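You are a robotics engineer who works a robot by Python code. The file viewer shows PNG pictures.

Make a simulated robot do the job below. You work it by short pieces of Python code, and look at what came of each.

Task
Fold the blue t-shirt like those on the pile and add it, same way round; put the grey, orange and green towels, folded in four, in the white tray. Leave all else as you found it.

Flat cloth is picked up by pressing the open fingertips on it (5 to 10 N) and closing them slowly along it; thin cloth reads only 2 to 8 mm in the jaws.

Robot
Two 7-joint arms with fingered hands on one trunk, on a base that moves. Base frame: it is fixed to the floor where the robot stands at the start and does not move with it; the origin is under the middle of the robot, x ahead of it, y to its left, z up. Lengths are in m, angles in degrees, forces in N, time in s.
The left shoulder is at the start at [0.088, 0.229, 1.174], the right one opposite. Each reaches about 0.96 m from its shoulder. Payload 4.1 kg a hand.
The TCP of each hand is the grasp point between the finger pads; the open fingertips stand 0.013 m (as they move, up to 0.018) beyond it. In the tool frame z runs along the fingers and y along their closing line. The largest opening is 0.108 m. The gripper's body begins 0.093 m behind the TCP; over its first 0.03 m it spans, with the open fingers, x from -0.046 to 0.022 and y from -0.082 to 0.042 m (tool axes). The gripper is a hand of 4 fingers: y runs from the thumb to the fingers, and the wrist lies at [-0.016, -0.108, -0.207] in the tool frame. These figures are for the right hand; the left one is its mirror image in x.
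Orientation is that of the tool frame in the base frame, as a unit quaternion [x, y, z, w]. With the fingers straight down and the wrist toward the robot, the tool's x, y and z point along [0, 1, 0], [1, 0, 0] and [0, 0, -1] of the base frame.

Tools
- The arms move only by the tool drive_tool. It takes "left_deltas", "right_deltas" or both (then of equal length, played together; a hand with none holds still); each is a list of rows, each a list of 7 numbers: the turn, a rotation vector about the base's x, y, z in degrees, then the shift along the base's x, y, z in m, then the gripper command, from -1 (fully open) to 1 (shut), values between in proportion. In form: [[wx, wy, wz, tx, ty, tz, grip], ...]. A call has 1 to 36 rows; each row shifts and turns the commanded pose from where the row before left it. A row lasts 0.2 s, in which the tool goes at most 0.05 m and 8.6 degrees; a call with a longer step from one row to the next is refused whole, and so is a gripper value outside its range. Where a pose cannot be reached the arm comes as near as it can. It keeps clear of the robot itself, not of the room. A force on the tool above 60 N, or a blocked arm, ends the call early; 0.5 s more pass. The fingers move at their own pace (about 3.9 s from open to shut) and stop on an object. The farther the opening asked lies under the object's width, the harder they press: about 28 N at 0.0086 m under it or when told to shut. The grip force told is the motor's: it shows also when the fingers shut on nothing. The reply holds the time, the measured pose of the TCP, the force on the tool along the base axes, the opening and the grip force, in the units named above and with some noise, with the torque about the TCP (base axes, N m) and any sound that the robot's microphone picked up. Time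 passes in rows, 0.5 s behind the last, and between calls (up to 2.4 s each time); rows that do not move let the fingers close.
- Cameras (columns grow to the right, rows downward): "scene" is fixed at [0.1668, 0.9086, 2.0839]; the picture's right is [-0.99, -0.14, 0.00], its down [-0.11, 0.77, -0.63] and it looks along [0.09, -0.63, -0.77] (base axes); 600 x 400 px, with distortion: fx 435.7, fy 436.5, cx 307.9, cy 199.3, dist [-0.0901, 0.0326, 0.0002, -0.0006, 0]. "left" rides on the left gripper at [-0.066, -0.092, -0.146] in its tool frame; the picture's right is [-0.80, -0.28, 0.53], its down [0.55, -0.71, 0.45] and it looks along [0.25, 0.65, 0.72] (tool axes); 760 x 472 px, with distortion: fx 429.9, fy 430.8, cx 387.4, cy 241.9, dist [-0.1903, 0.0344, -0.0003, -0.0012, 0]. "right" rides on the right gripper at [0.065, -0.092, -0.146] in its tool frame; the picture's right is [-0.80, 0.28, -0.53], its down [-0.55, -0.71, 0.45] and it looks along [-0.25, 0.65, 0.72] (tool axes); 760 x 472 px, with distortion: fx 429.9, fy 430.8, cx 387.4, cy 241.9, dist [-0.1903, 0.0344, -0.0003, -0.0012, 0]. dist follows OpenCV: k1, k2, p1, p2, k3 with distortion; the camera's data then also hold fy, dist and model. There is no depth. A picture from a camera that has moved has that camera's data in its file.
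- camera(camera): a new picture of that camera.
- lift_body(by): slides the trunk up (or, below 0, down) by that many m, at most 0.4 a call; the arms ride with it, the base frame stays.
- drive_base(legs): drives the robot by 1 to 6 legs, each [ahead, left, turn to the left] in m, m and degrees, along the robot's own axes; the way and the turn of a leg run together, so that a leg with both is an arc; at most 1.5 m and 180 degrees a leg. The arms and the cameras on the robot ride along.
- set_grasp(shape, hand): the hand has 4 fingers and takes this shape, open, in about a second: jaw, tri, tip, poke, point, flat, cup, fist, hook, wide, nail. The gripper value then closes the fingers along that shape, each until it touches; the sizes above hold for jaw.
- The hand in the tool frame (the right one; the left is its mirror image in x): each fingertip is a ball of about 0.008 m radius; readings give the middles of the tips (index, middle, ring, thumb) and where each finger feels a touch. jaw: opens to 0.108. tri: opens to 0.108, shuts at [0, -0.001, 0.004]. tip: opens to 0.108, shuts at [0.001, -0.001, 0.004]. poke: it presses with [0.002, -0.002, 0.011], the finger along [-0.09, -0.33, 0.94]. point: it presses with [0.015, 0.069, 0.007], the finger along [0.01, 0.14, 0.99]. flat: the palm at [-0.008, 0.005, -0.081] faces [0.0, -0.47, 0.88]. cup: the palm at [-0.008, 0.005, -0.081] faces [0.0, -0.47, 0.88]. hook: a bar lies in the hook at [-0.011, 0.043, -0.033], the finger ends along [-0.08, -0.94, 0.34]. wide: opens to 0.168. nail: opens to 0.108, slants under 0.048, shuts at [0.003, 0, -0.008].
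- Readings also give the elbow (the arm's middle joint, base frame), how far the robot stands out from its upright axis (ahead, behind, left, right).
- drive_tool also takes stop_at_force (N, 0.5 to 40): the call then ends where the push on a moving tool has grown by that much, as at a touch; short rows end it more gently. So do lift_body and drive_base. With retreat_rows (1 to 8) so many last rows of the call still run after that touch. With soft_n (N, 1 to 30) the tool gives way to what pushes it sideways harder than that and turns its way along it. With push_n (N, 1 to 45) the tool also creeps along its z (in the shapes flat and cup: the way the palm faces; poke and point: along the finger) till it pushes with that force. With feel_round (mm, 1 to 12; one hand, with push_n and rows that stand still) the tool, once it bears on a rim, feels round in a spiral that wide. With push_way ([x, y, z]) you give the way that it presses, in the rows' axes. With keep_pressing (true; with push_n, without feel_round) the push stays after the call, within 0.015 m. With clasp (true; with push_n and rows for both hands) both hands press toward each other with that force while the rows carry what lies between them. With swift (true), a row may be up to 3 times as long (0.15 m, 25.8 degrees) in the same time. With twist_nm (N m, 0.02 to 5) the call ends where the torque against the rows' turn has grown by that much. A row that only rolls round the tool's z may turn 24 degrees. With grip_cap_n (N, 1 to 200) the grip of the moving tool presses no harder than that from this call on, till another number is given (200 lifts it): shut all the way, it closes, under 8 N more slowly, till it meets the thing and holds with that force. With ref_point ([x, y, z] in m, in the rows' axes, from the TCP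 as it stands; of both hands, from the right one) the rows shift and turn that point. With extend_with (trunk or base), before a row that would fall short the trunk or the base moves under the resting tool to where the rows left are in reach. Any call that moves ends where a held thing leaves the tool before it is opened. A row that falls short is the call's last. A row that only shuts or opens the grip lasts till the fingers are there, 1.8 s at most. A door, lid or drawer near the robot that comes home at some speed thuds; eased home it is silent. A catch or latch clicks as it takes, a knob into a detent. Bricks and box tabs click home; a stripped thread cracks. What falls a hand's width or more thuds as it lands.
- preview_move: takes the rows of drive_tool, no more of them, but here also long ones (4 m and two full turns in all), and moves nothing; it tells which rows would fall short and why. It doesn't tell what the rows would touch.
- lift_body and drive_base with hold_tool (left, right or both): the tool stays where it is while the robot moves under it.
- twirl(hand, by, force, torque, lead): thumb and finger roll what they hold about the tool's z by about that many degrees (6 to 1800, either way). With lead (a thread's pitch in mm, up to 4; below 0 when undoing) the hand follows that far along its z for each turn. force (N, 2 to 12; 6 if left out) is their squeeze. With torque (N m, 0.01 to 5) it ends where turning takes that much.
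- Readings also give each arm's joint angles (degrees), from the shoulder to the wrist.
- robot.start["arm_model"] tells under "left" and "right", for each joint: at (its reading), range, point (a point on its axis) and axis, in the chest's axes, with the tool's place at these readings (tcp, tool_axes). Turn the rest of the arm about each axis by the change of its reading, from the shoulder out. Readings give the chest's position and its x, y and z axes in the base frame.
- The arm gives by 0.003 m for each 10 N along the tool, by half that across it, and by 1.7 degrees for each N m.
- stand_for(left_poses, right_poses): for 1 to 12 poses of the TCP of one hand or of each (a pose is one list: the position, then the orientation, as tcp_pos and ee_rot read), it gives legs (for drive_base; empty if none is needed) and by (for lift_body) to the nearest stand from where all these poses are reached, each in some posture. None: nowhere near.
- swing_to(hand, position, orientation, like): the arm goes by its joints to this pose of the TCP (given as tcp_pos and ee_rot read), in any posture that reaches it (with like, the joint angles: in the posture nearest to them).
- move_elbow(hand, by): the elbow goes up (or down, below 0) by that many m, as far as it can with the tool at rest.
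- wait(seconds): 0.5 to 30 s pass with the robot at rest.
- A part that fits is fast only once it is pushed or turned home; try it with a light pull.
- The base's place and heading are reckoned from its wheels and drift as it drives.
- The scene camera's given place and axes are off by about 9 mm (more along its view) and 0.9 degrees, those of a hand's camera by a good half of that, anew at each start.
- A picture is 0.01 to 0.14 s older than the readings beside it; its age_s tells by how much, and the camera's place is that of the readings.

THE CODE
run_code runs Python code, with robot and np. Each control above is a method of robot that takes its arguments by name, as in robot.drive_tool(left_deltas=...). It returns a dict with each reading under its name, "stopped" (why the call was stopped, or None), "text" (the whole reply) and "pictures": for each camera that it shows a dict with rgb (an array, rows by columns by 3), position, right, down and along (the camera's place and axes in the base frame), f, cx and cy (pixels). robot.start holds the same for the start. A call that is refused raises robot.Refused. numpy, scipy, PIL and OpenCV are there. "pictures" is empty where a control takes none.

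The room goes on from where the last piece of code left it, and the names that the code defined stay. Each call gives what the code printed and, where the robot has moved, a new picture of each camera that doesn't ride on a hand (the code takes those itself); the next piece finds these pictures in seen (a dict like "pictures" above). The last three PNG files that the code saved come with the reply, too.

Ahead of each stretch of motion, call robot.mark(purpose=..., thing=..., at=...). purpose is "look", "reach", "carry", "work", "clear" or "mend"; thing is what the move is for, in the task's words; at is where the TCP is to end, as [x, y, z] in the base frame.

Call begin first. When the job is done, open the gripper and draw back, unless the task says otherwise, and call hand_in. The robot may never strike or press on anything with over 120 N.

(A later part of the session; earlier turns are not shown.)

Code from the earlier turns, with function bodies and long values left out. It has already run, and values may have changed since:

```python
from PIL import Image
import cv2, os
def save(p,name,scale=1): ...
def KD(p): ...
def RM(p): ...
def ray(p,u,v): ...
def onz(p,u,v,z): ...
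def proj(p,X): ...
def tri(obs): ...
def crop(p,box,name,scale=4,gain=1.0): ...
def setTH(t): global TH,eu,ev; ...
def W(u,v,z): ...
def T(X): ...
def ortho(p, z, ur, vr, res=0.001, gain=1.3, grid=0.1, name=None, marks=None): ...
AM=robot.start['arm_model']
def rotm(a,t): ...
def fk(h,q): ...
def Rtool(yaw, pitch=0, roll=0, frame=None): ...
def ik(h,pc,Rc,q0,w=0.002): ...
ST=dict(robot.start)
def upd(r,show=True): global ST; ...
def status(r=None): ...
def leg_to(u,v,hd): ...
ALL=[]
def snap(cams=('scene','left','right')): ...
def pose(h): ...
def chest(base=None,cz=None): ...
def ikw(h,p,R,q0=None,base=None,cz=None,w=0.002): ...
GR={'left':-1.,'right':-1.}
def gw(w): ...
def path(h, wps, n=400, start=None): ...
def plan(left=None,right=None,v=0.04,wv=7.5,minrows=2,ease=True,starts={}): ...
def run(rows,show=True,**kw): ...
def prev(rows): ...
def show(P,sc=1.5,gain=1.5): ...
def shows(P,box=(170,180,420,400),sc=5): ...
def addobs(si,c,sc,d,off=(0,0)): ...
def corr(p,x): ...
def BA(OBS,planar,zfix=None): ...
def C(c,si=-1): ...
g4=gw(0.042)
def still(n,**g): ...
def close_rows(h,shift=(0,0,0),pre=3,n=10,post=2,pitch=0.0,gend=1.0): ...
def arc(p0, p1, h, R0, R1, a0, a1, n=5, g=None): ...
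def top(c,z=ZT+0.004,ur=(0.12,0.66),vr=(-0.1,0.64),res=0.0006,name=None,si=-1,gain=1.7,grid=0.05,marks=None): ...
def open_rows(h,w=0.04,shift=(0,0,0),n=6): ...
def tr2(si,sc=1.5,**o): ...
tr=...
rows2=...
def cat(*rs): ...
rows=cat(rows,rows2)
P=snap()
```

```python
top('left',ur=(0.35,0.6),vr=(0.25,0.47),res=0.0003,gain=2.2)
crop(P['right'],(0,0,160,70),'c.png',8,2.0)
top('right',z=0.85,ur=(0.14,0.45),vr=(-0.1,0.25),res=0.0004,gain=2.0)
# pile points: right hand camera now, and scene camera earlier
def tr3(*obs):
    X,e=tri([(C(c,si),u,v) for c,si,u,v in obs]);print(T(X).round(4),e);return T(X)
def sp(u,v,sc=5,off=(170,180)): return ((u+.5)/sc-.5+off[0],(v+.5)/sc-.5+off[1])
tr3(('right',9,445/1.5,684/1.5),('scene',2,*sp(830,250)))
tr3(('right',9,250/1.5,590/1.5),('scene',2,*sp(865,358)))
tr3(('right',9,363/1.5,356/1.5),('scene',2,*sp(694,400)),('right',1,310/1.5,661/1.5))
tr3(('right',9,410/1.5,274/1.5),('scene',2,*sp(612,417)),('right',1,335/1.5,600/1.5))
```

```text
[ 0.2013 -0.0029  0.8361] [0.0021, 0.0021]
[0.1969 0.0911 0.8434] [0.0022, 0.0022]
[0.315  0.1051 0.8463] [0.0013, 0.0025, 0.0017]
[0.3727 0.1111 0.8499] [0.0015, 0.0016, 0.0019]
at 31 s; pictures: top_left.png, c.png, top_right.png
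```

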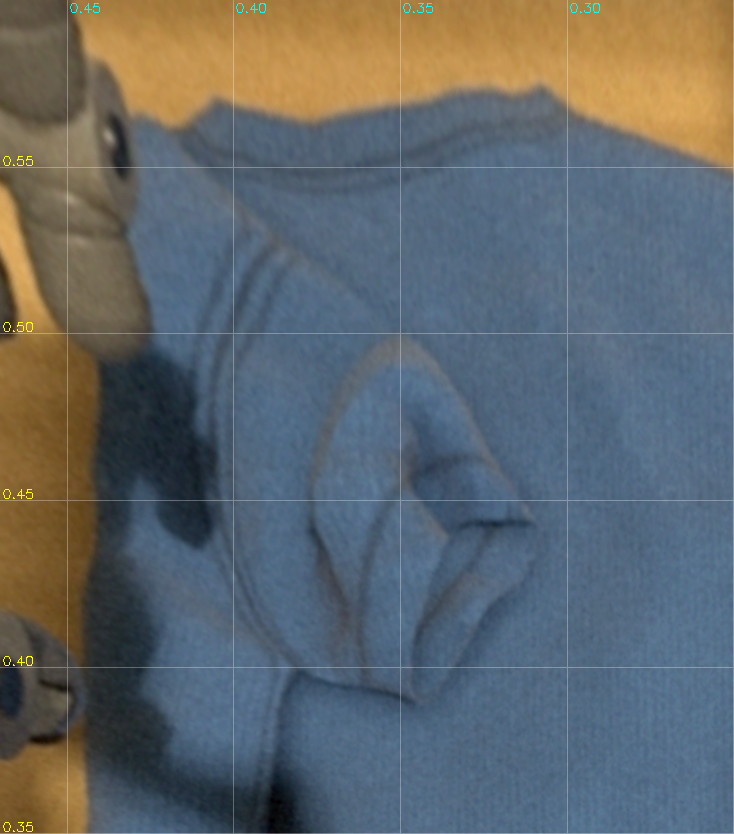

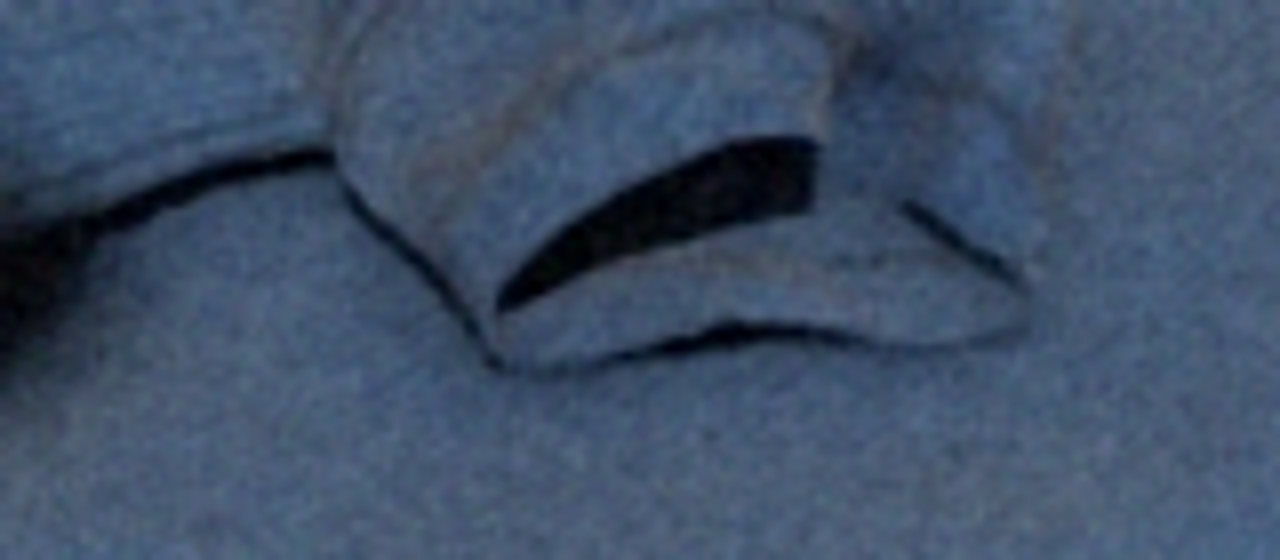

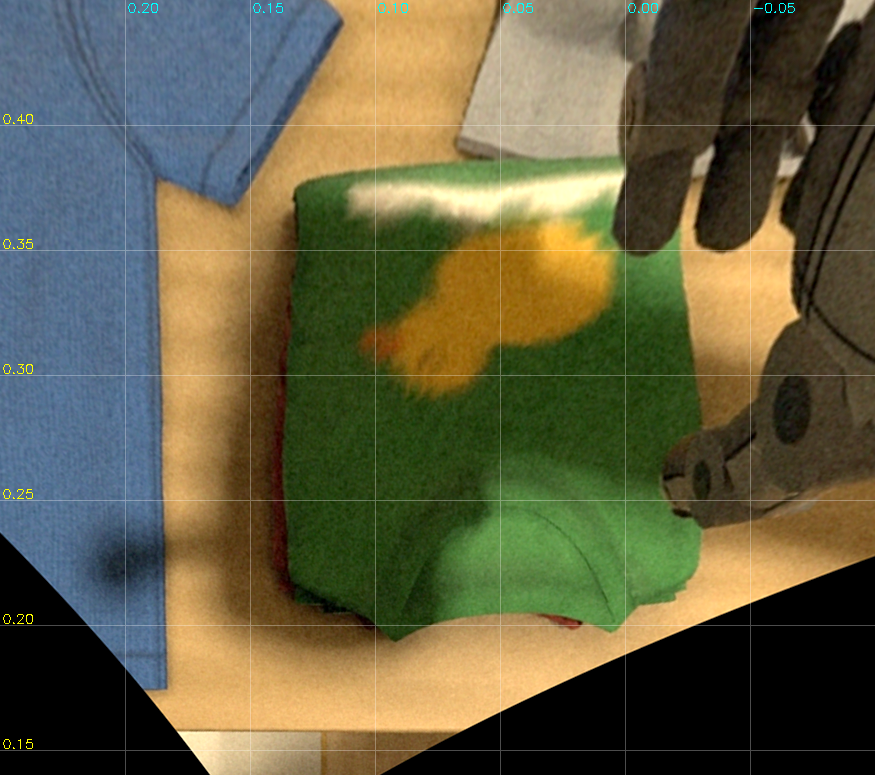

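```python
robot.mark(purpose='mend',thing='blue t-shirt',at=W(0.225,0.50,0.89).tolist())
rows,tr=plan(left=[((0.27,0.47,0.935),Rtool(-5,1,12)),((0.225,0.50,0.89),Rtool(-8,1,15))],v=0.04)
r=run(rows)
P=snap();top('scene');show(P)
```

```text
t=33.4 stopped=None
 L uvz=[0.2248 0.5    0.8898] w=0.0436 gf=0.0 F=[-0.7  1.3  0.1] q=[  84   75  -88  142 -134   80 -100] elb=[0.09 0.78 1.23]
 R uvz=[0.2395 0.0297 0.9796] w=0.0421 gf=0.0 F=[-0.6  0.  -1.2] q=[  73   80  -57  137 -113   83 -103] elb=[ 0.07 -0.31  1.21]
 base uv=[-0.229  0.242] hd=18.6 chest z=1.141
snap 10
at 33 s; pictures: scene, top_scene.png, l.png, r.png
```

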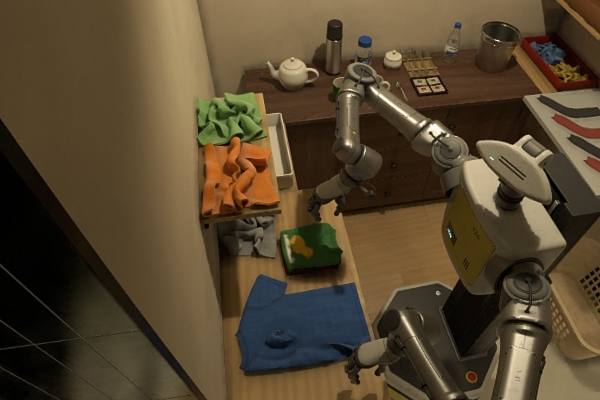

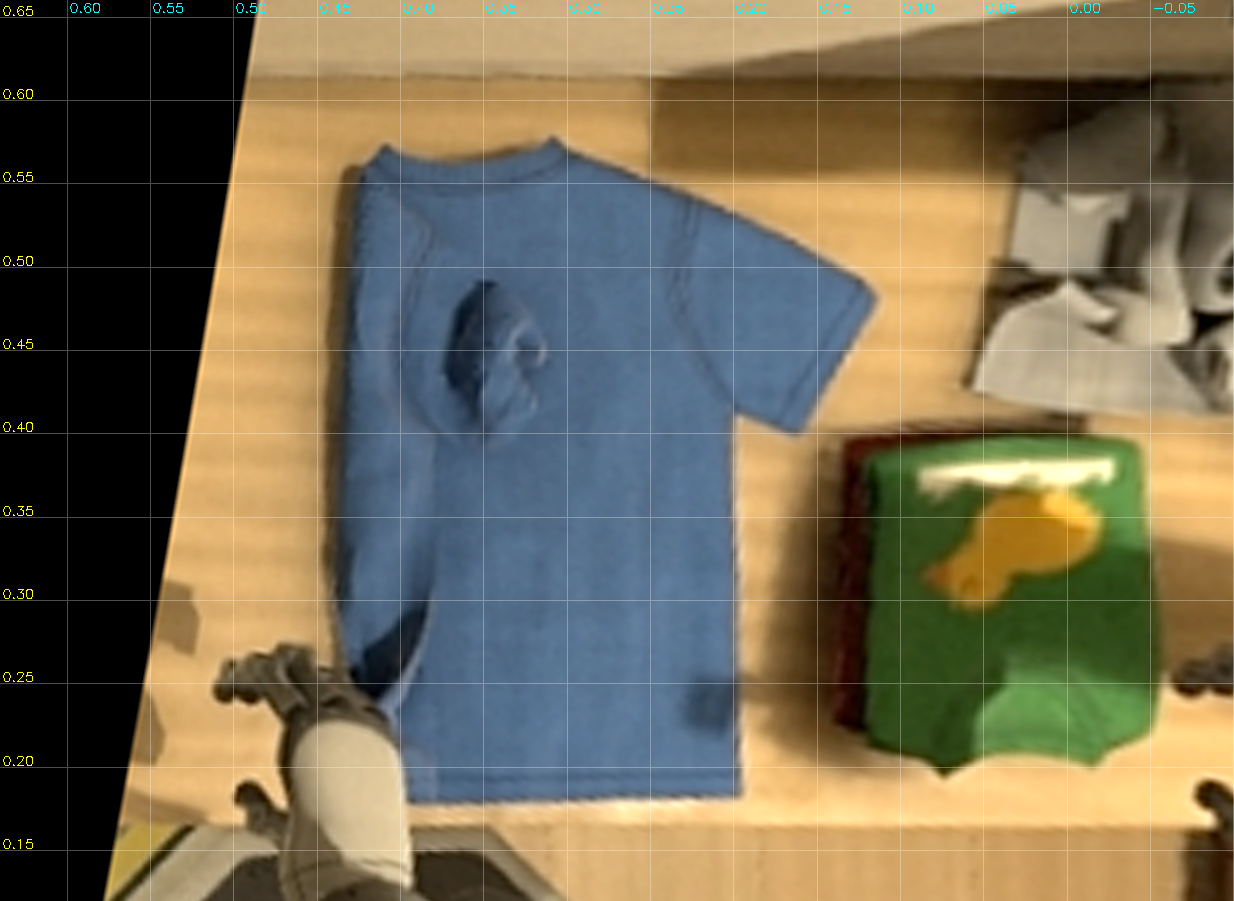

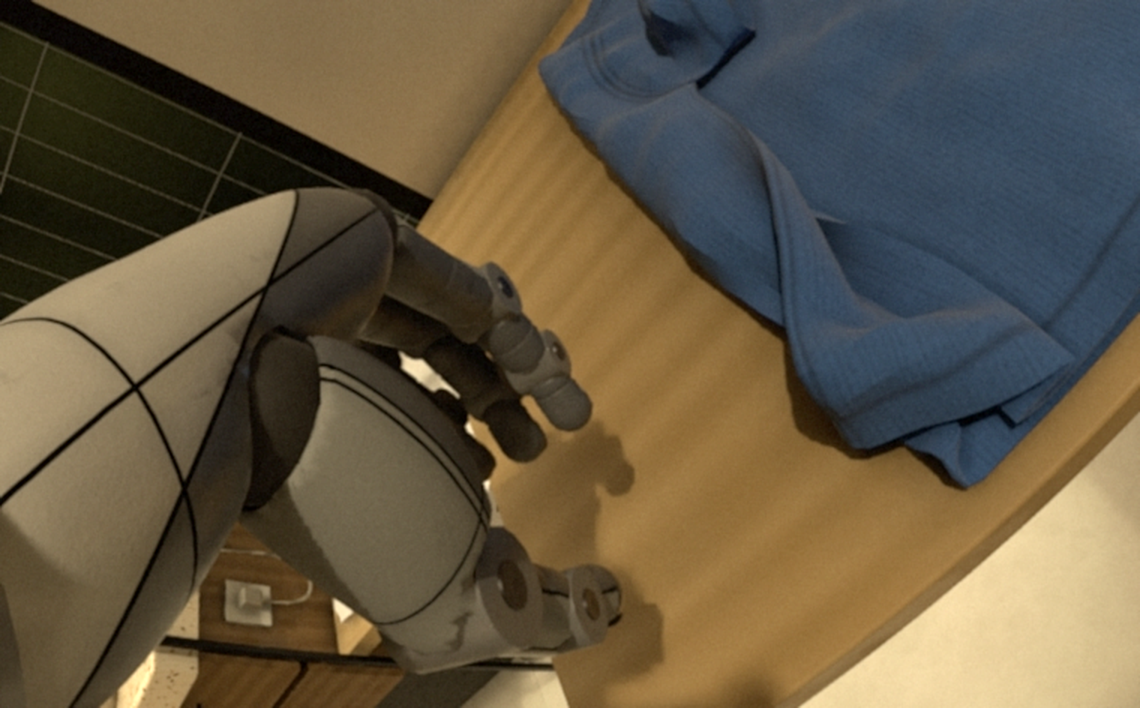

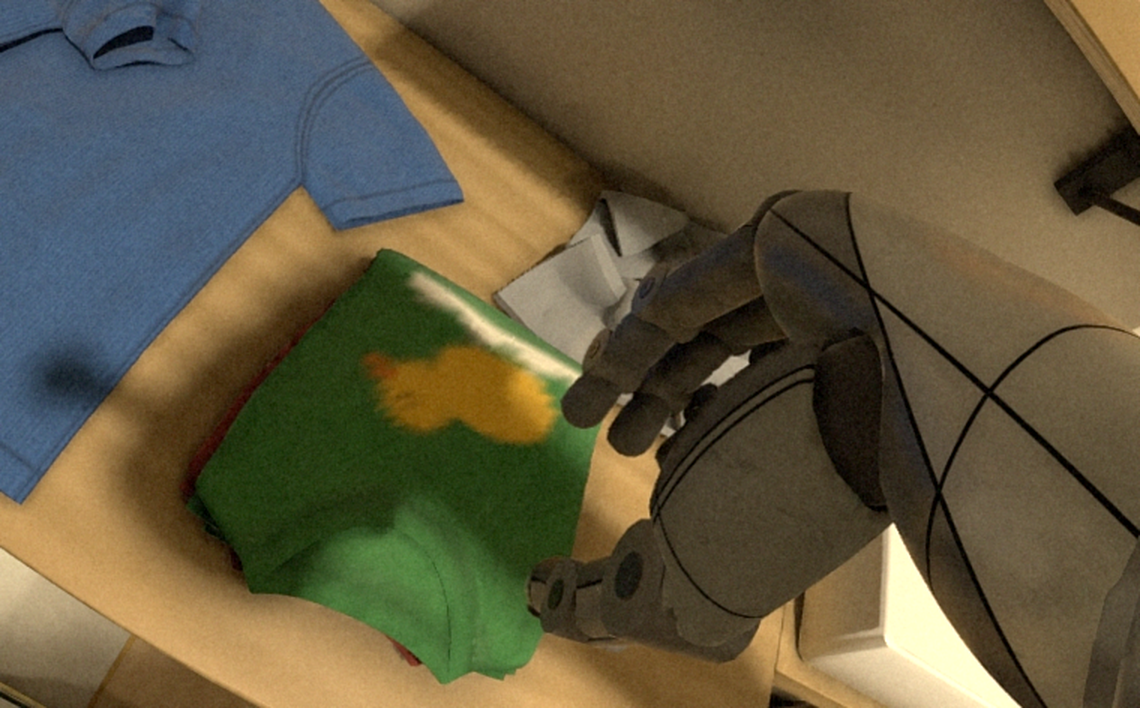

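```python
top('left',ur=(0.14,0.42),vr=(0.3,0.52),res=0.0003,gain=2.0)
crop(P['left'],(500,130,760,340),'c.png',5,2.0)
for z in (0.82,0.83,0.84,0.85): print(z,[T(onz(C('left'),u/1.5,v/1.5,z)).round(3) for u,v in((857,449),(965,488),(1074,359),(1016,424))])
print([T(onz(C('right',8),0,308/1.5,z)).round(3) for z in (0.82,0.83,0.84,0.85)])
```

```text
0.82 [array([0.208, 0.443, 0.82 ]), array([0.176, 0.427, 0.82 ]), array([0.18 , 0.381, 0.82 ]), array([0.179, 0.404, 0.82 ])]
0.83 [array([0.204, 0.441, 0.83 ]), array([0.173, 0.426, 0.83 ]), array([0.176, 0.382, 0.83 ]), array([0.176, 0.405, 0.83 ])]
0.84 [array([0.199, 0.439, 0.84 ]), array([0.17 , 0.425, 0.84 ]), array([0.173, 0.384, 0.84 ]), array([0.172, 0.405, 0.84 ])]
0.85 [array([0.194, 0.438, 0.85 ]), array([0.167, 0.424, 0.85 ]), array([0.17 , 0.385, 0.85 ]), array([0.169, 0.405, 0.85 ])]
[array([0.242, 0.455, 0.82 ]), array([0.239, 0.447, 0.83 ]), array([0.236, 0.439, 0.84 ]), array([0.233, 0.43 , 0.85 ])]
at 33 s; pictures: top_left.png, c.png
```

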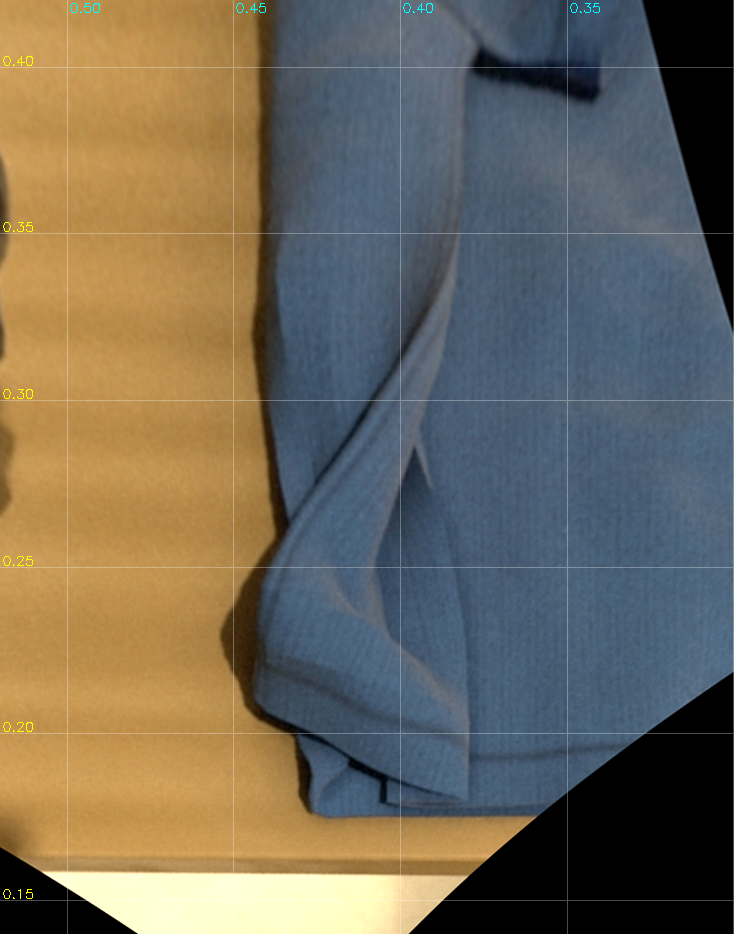

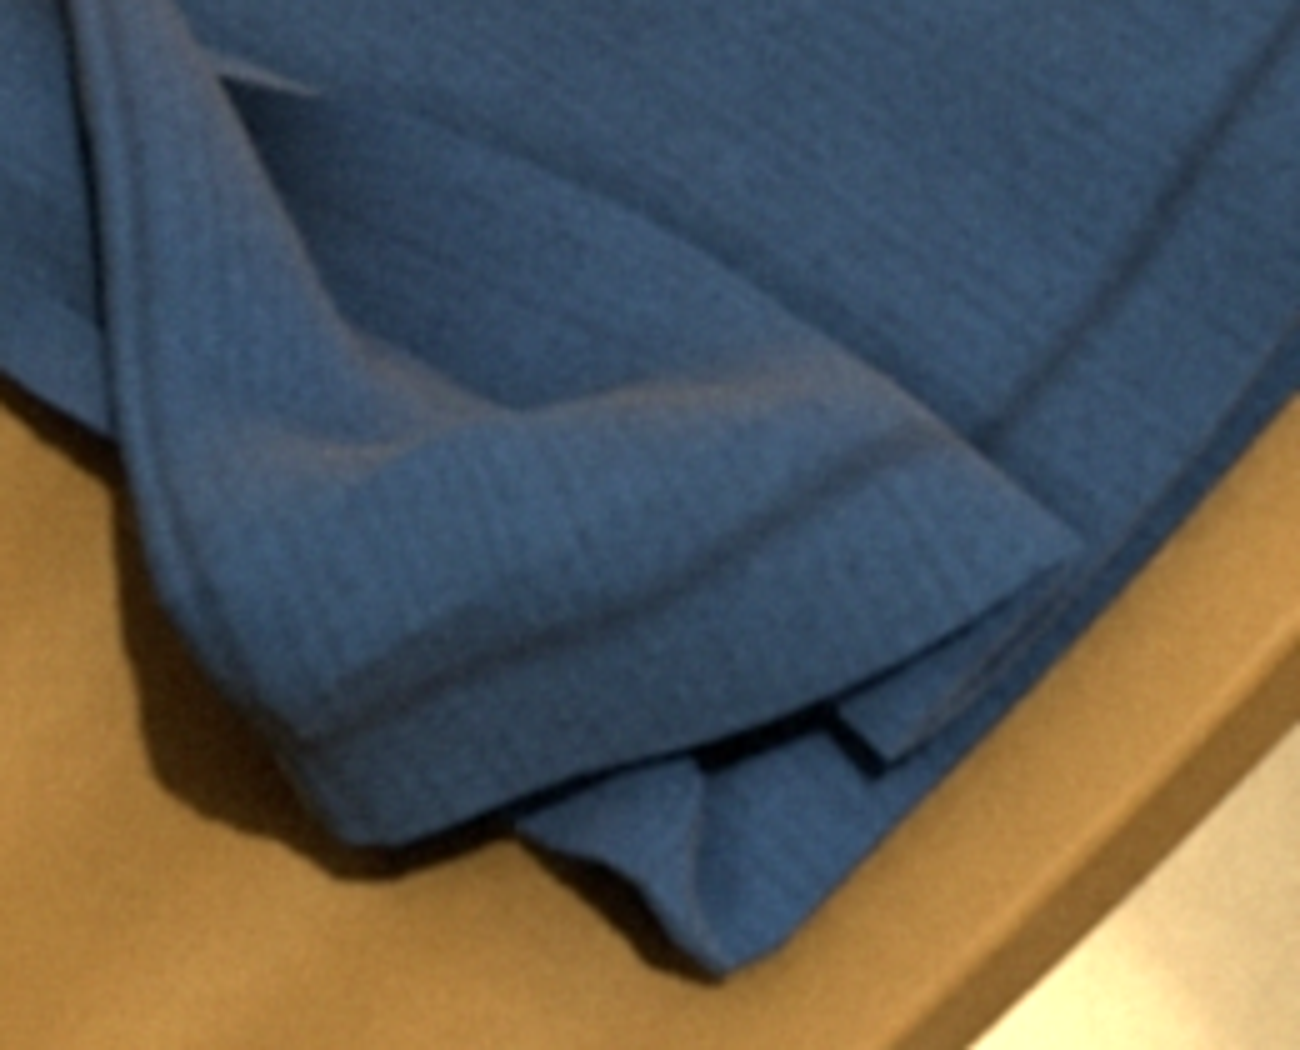

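```python
robot.mark(purpose='mend',thing='blue t-shirt',at=W(0.22,0.32,0.836).tolist())
g2=gw(0.022)
rows,tr=plan(left=[((0.226,0.485,0.852),Rtool(-8,1,8),g2),((0.226,0.445,0.844),Rtool(-8,1,8),g2),((0.222,0.41,0.845),Rtool(-8,1,12)),((0.216,0.375,0.838),Rtool(-8,1,15)),((0.213,0.345,0.834),Rtool(-8,1,15)),((0.213,0.315,0.834),Rtool(-8,1,15)),((0.22,0.28,0.86),Rtool(-8,1,8),gw(0.03)),((0.222,0.25,0.90),Rtool(-5,1,0),g4)],v=0.02)
r=run(rows)
P=snap();top('scene');show(P)
```

```text
t=38.0 stopped=None
 L uvz=[0.2227 0.2504 0.9001] w=0.0407 gf=0.0 F=[-0.9 -0.2 -0.5] q=[  86   36  -76  128 -128   95  -78] elb=[0.23 0.58 1.17]
 R uvz=[0.2392 0.0288 0.9794] w=0.0421 gf=0.0 F=[-0.5  1.4 -0.6] q=[  73   80  -57  138 -113   83 -102] elb=[ 0.07 -0.31  1.21]
 base uv=[-0.229  0.242] hd=18.6 chest z=1.141
snap 11
at 38 s; pictures: scene, top_scene.png, l.png, r.png
```

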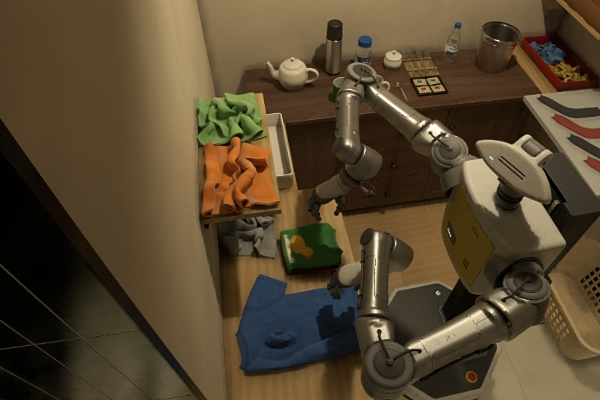

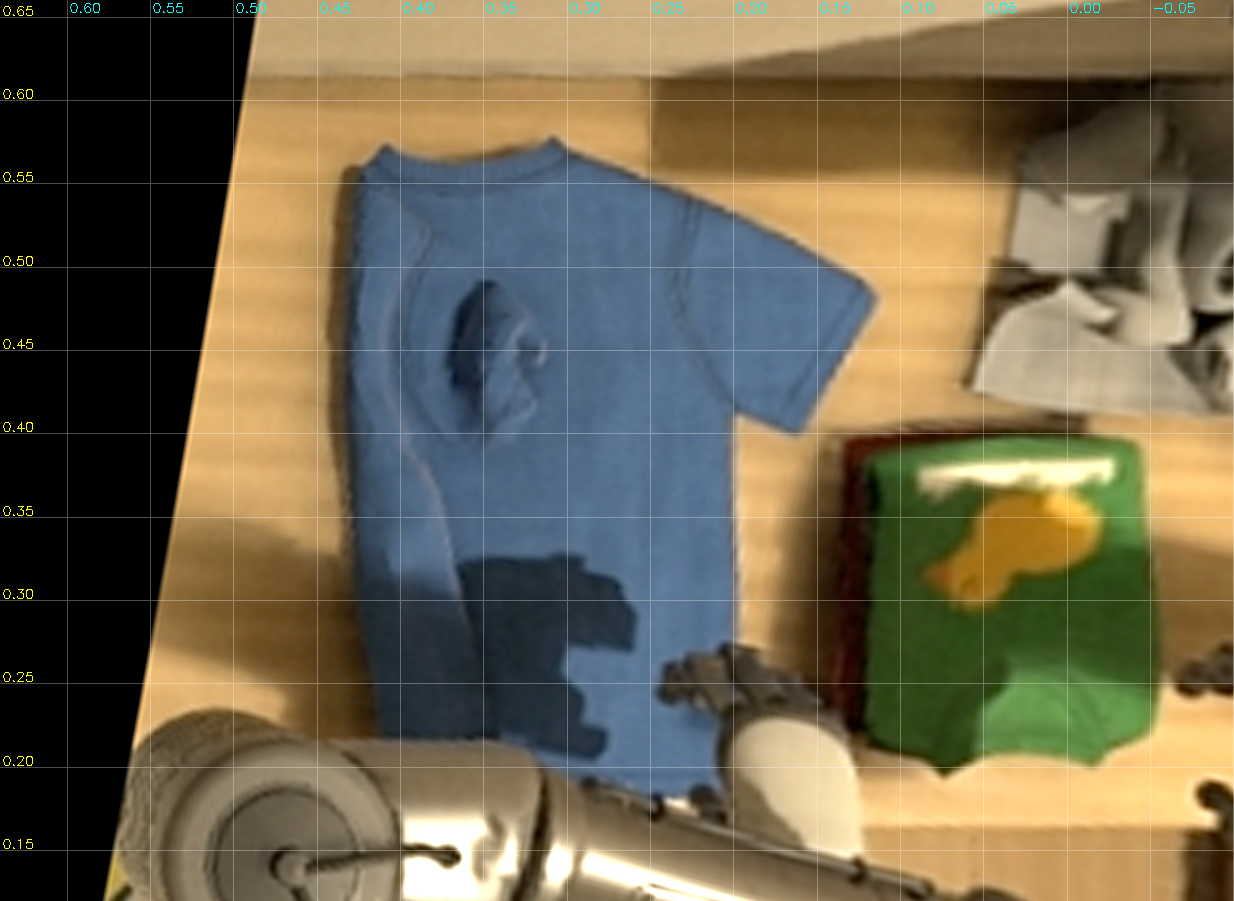

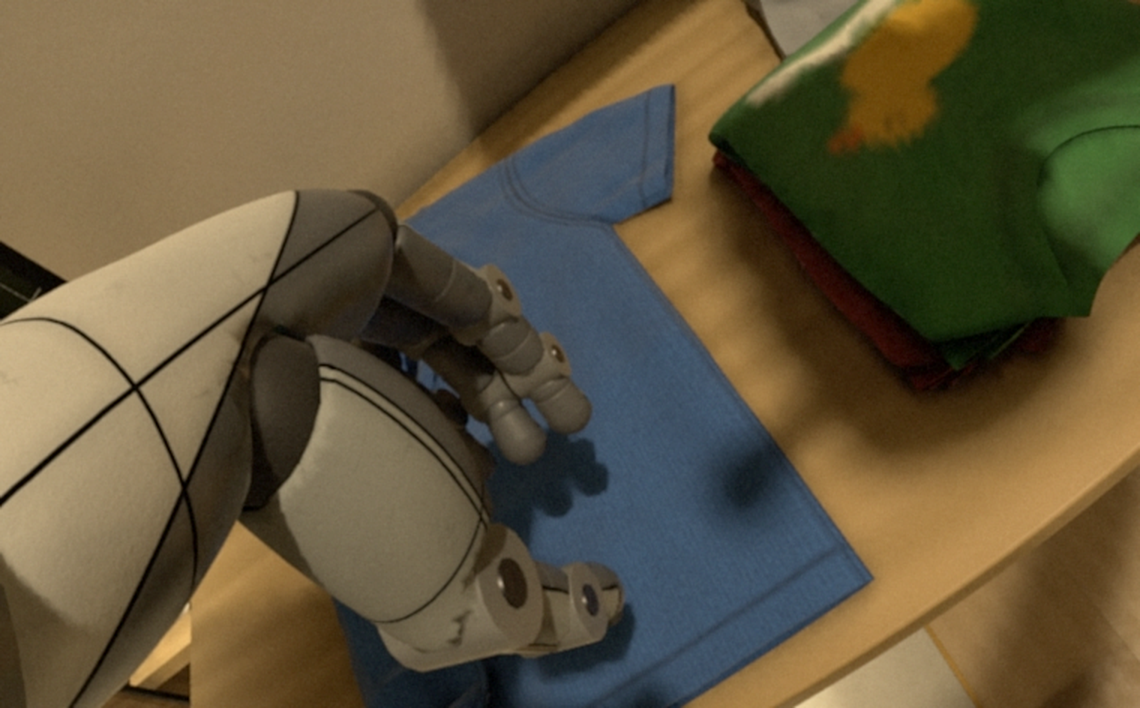

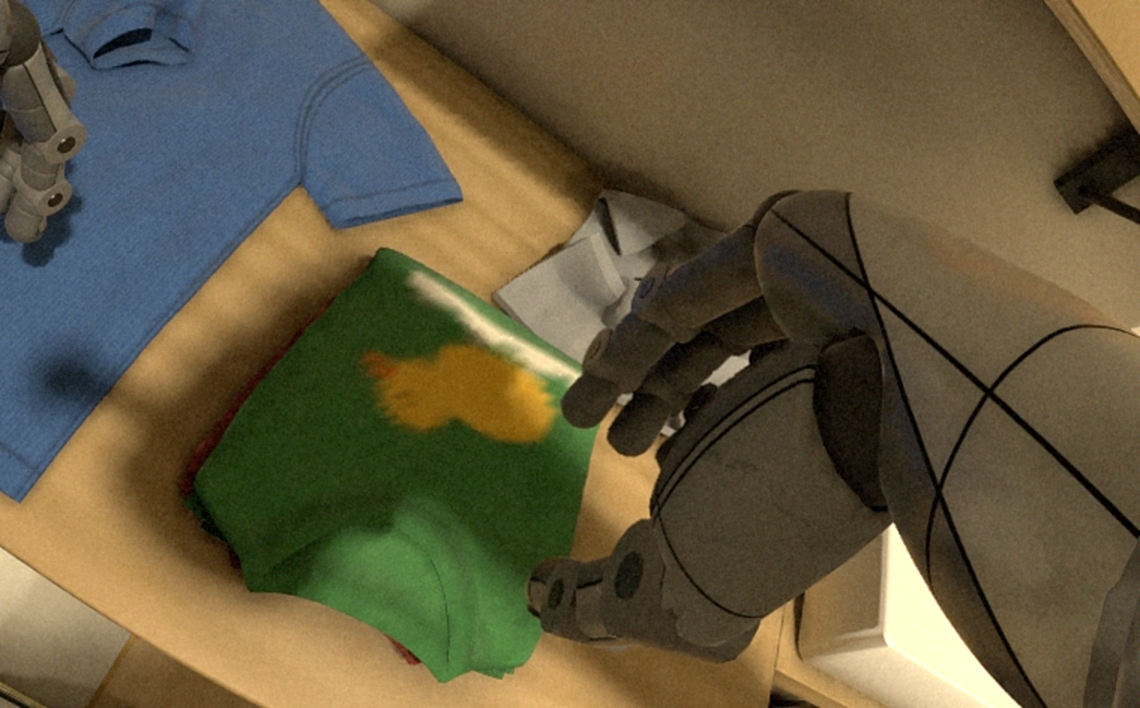

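```python
crop(ALL[1]['right'],(270,150,440,420),'c.png',4,2.0)
crop(ALL[2]['scene'],(190,80,310,240),'c2.png',7,1.5)
CAPS=[]
def caps(h,q,c=None,A=None):
    if c is None:c,A=chest()
    m=AM[h];R=np.eye(3);t=np.zeros(3);pts=[];ax=[]
    for i in range(7):
        p=np.array(m['point'][i]);pts.append(R@p+t);ax.append(R@np.array(m['axis'][i]))
        Ri=rotm(m['axis'][i],np.radians(q[i]-m['at'][i]));t=t+R@(p-Ri@p);R=R@Ri
    tcp=A@(R@np.array(m['tcp'])+t)+c;Rt=A@R@np.array(m['tool_axes']).T
    pts=np.array(pts)@A.T+c;ax=np.array(ax)@A.T;sx=1 if h=='right' else -1
    tp=lambda x,y,z: tcp+Rt@np.array([x*sx,y,z])
    a6=ax[5]*np.sign(ax[5]@(pts[5]-pts[4]));fe=pts[5]-a6*0.065
    return [('upper',pts[1],pts[3],0.06),('elbow',pts[3]-ax[3]*0.03,pts[3]+ax[3]*0.03,0.06),('fore1',pts[3],pts[4],0.055),('fore',pts[4],fe,0.043),
            ('wrist',fe-a6*0.005,pts[5]+a6*0.01,0.045),('flange',pts[5],pts[6],0.042),('palm',pts[6],tp(-0.013,0.01,-0.09),0.04),('cam',tp(0.065,-0.097,-0.153),tp(0.065,-0.097,-0.153),0.024),
            ('fing',tp(-0.01,0.03,-0.07),tp(-0.01,0.03,-0.03),0.03)]
def drawcaps(p,name,sc=2.5):
    im=cv2.resize(np.asarray(p['rgb']).astype(np.uint8),None,fx=sc,fy=sc,interpolation=cv2.INTER_CUBIC)
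    for h in('left','right'):
        for n,a,b,r_ in caps(h,ST[h+'_joint angles']):
            for t in np.linspace(0,1,2 if np.linalg.norm(a-b)<0.1 else 4):
                X=a+(b-a)*t;uv=proj(p,X)[0];d=(X-p['position'])@p['along']
                cv2.circle(im,tuple(((uv+.5)*sc).astype(int)),int(r_*p['f']/d*sc),(255,255,0),1)
    Image.fromarray(im).save(name)
drawcaps(C('scene'),'s.png')
```

```text
at 38 s; pictures: c.png, c2.png, s.png
```

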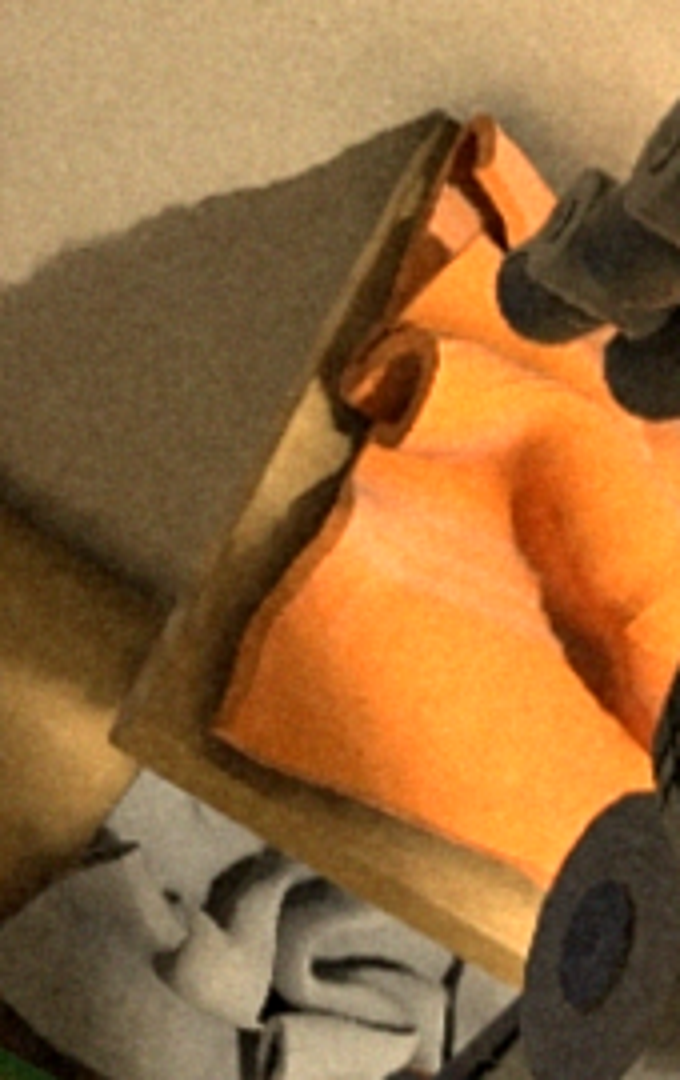

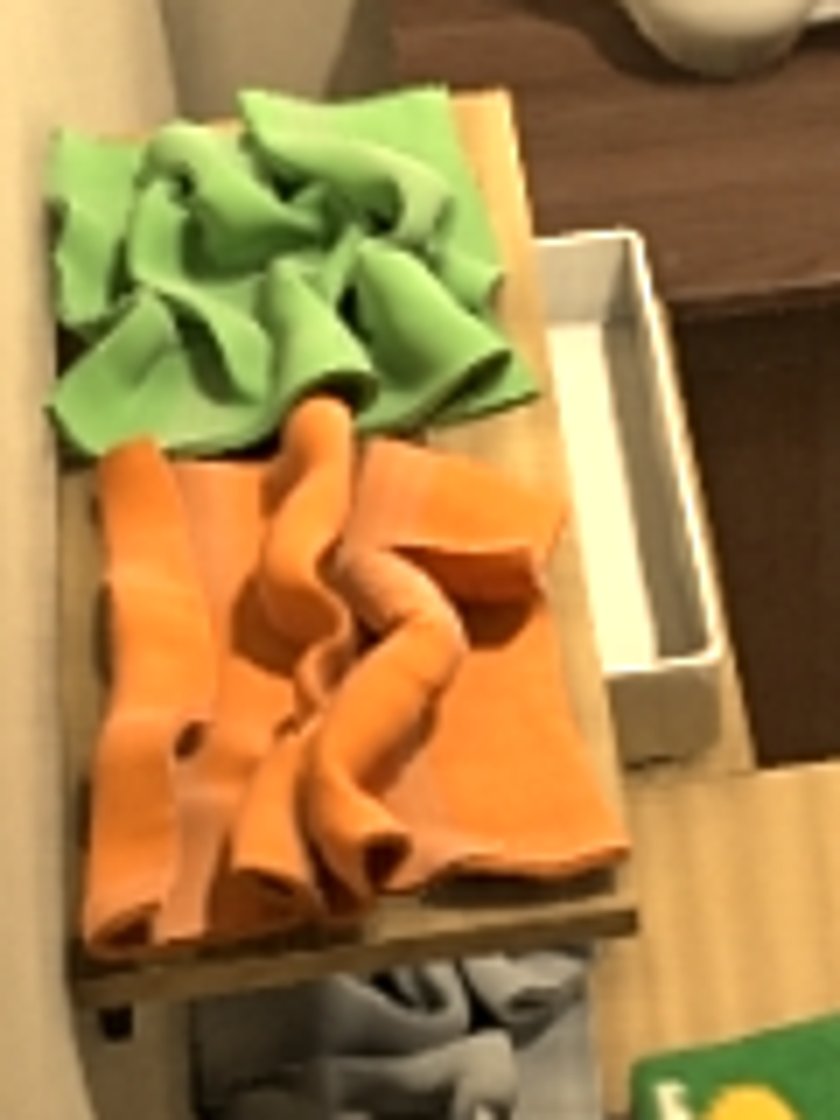

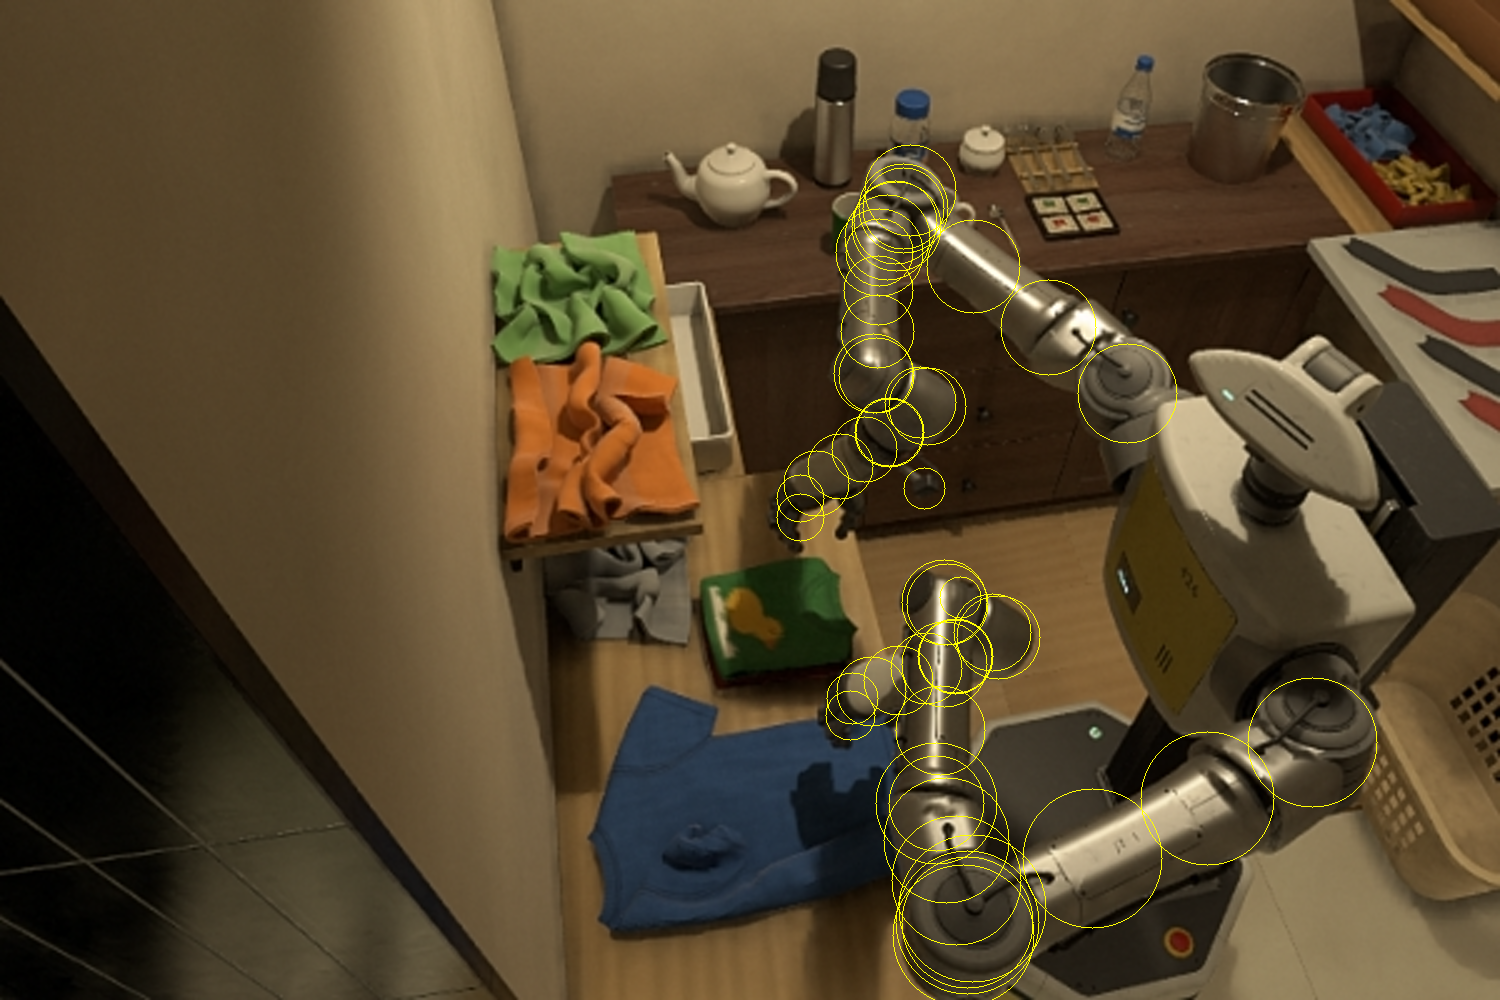

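```python
tr3(('right',1,*sp(110,742,4,(270,150))),('scene',2,*sp(637,931,7,(190,80))))
tr3(('right',1,*sp(445,110,4,(270,150))),('scene',2,*sp(75,985,7,(190,80))))
tr3(('right',1,*sp(215,735,4,(270,150))),('scene',2,*sp(627,852,7,(190,80))))
for z in (1.15,1.16,1.17): print(z,[T(onz(C('scene',2),*sp(u,v,7,(190,80)),z)).round(3) for u,v in((637,908),(508,90),(75,985))])
# bracket seen by right camera
print(T(tri([(C('right',9),1056/1.5,182/1.5),(C('scene',2),*sp(103,1037,7,(190,80)))])[0]), T(tri([(C('right',9),1056/1.5,182/1.5),(C('right',8),976/1.5,30/1.5)])[0]))
```

```text
[0.3938 0.1161 1.1368] [0.0018, 0.0018]
[0.6093 0.1197 1.1581] [0.0002, 0.0002]
[0.3939 0.1023 1.1685] [0.0023, 0.0023]
1.15 [array([0.394, 0.113, 1.15 ]), array([ 0.392, -0.399,  1.15 ]), array([0.611, 0.113, 1.15 ])]
1.16 [array([0.395, 0.121, 1.16 ]), array([ 0.393, -0.386,  1.16 ]), array([0.609, 0.121, 1.16 ])]
1.17 [array([0.395, 0.129, 1.17 ]), array([ 0.393, -0.373,  1.17 ]), array([0.607, 0.129, 1.17 ])]
[ 0.582  -0.0759  1.0256] [-0.1232  0.2755  1.1584]
at 38 s; pictures: none, as the robot has not moved
```

```python
def onu(p,u,v,uu):
    o,d=ray(p,u,v);return T(o+d*(uu-o@eu)/(d@eu))
print(onu(C('scene',2),*sp(103,1037,7,(190,80)),0.608),onu(C('right',9),1056/1.5,182/1.5,0.608),onu(C('right',8),976/1.5,30/1.5,0.608))
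BOX={'shelf':([0.393,-0.39,1.137],[0.62,0.119,1.157]),'wall':([0.611,-2,0],[1,2,3]),'table':([0.162,-0.22,0.78],[0.62,0.6,0.813]),
     'pile':([0.197,-0.03,0.8],[0.39,0.14,0.852]),'brk1':([0.5,0.03,1.03],[0.62,0.09,1.14]),'brk2':([0.5,-0.36,1.03],[0.62,-0.30,1.14]),
     'towels':([0.40,-0.39,1.157],[0.62,0.11,1.21])}
def clear(tr,base=None,cz=None,q0=None,step=1,verbose=True):
    qs={h:np.array((q0 or {}).get(h,ST[h+'_joint angles']),float) for h in('left','right')}
    c,A=chest(base,cz);n=len(next(iter(tr.values()))[0]);best={};err=0;lim={}
    for i in list(range(0,n,step))+[n-1]:
        S_={}
        for h in qs:
            if h in tr:
                qs[h],e,er,_=ikw(h,tr[h][0][i],tr[h][1][i],qs[h],base,cz)
                if e>0.002 or er>1.5: lim[h]=max(lim.get(h,(0,)),(round(e,3),round(er,1),i))
            S_[h]=[(nm,T(np.linspace(a,b,8)),r_) for nm,a,b,r_ in caps(h,qs[h],c,A)]
            for nm,X,r_ in S_[h]:
                for bn,(lo,hi) in BOX.items():
                    if nm=='fing' and bn in('table','pile','towels'):continue
                    d=np.linalg.norm(np.maximum(np.maximum(np.array(lo)-X,X-np.array(hi)),0),axis=1).min()-r_
                    if d<best.get((h,bn),(9,))[0]:best[h,bn]=(round(d,3),nm,i)
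        for n1,X,r1 in S_['left']:
            for n2,Y,r2 in S_['right']:
                d=np.linalg.norm(X[:,None]-Y[None],axis=2).min()-r1-r2
                if d<best.get('arms',(9,))[0]:best['arms']=(round(d,3),n1,n2,i)
    if verbose: print('n',n,'short',lim,{k:v for k,v in best.items() if v[0]<0.06},{h:qs[h].round(0) for h in tr})
    return qs
def ends(tr,g=None): return {h:(tr[h][0][-1],tr[h][1][-1],GR[h] if g is None else g) for h in tr}
top('left',ur=(0.14,0.6),vr=(0.05,0.35),res=0.0005,gain=2.0)
top('right',ur=(0.14,0.6),vr=(0.05,0.45),res=0.0005,gain=2.0)
rowsA,trA=plan(left=[((0.217,0.215,0.865),Rtool(0,1,0),g4),((0.216,0.211,0.836),Rtool(0,1.2,0),g4)],
   right=[((0.29,0.09,0.93),Rtool(-5,8,0),g4),((0.40,0.14,0.88),Rtool(-12,6,0),g4),((0.45,0.157,0.855),Rtool(-16,2,0),g4),((0.452,0.158,0.836),Rtool(-17,1.2,0),g4)],v=0.035)
qs=clear(trA)
BR=((0.452,0.158,0.829),(0.452,0.35,0.856),0.095,(-17,1,0),(12,0,-50))
BL=((0.228,0.211,0.829),(0.222,0.266,0.858),0.035,(0,1,0),(-12,0,-60))
rowsB,trB=plan(left=arc(*BL,0,180,8),right=arc(*BR,0,180,8),v=0.02,wv=6,starts=ends(trA))
clear(trB,q0=qs);
```

```text
[0.608  0.1095 1.1091] [ 0.608  -0.2113  1.07  ] [0.608  0.0803 1.0682]
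n 12 short {} {('right', 'shelf'): (np.float64(0.004), 'wrist', 9), ('right', 'pile'): (np.float64(0.059), 'palm', 11), ('right', 'towels'): (np.float64(0.026), 'wrist', 9), 'arms': (np.float64(0.012), 'palm', 'cam', 5)} {'left': array([  81.,   26.,  -81.,  121., -136.,   98.,  -70.]), 'right': array([  71.,   40.,  -67.,   91., -138.,   85.,  -96.])}
n 18 short {} {('left', 'table'): (np.float64(0.039), 'palm', 17), ('right', 'shelf'): (np.float64(-0.011), 'fore', 3), ('right', 'pile'): (np.float64(0.059), 'palm', 0), ('right', 'towels'): (np.float64(0.006), 'fore', 4), 'arms': (np.float64(0.01), 'wrist', 'wrist', 17)} {'left': array([  51.,   63.,  -71.,  126., -151.,   17.,  -67.]), 'right': array([  91.,   -4.,  -85.,   48., -144.,   95., -136.])}
at 38 s; pictures: top_left.png, top_right.png
```

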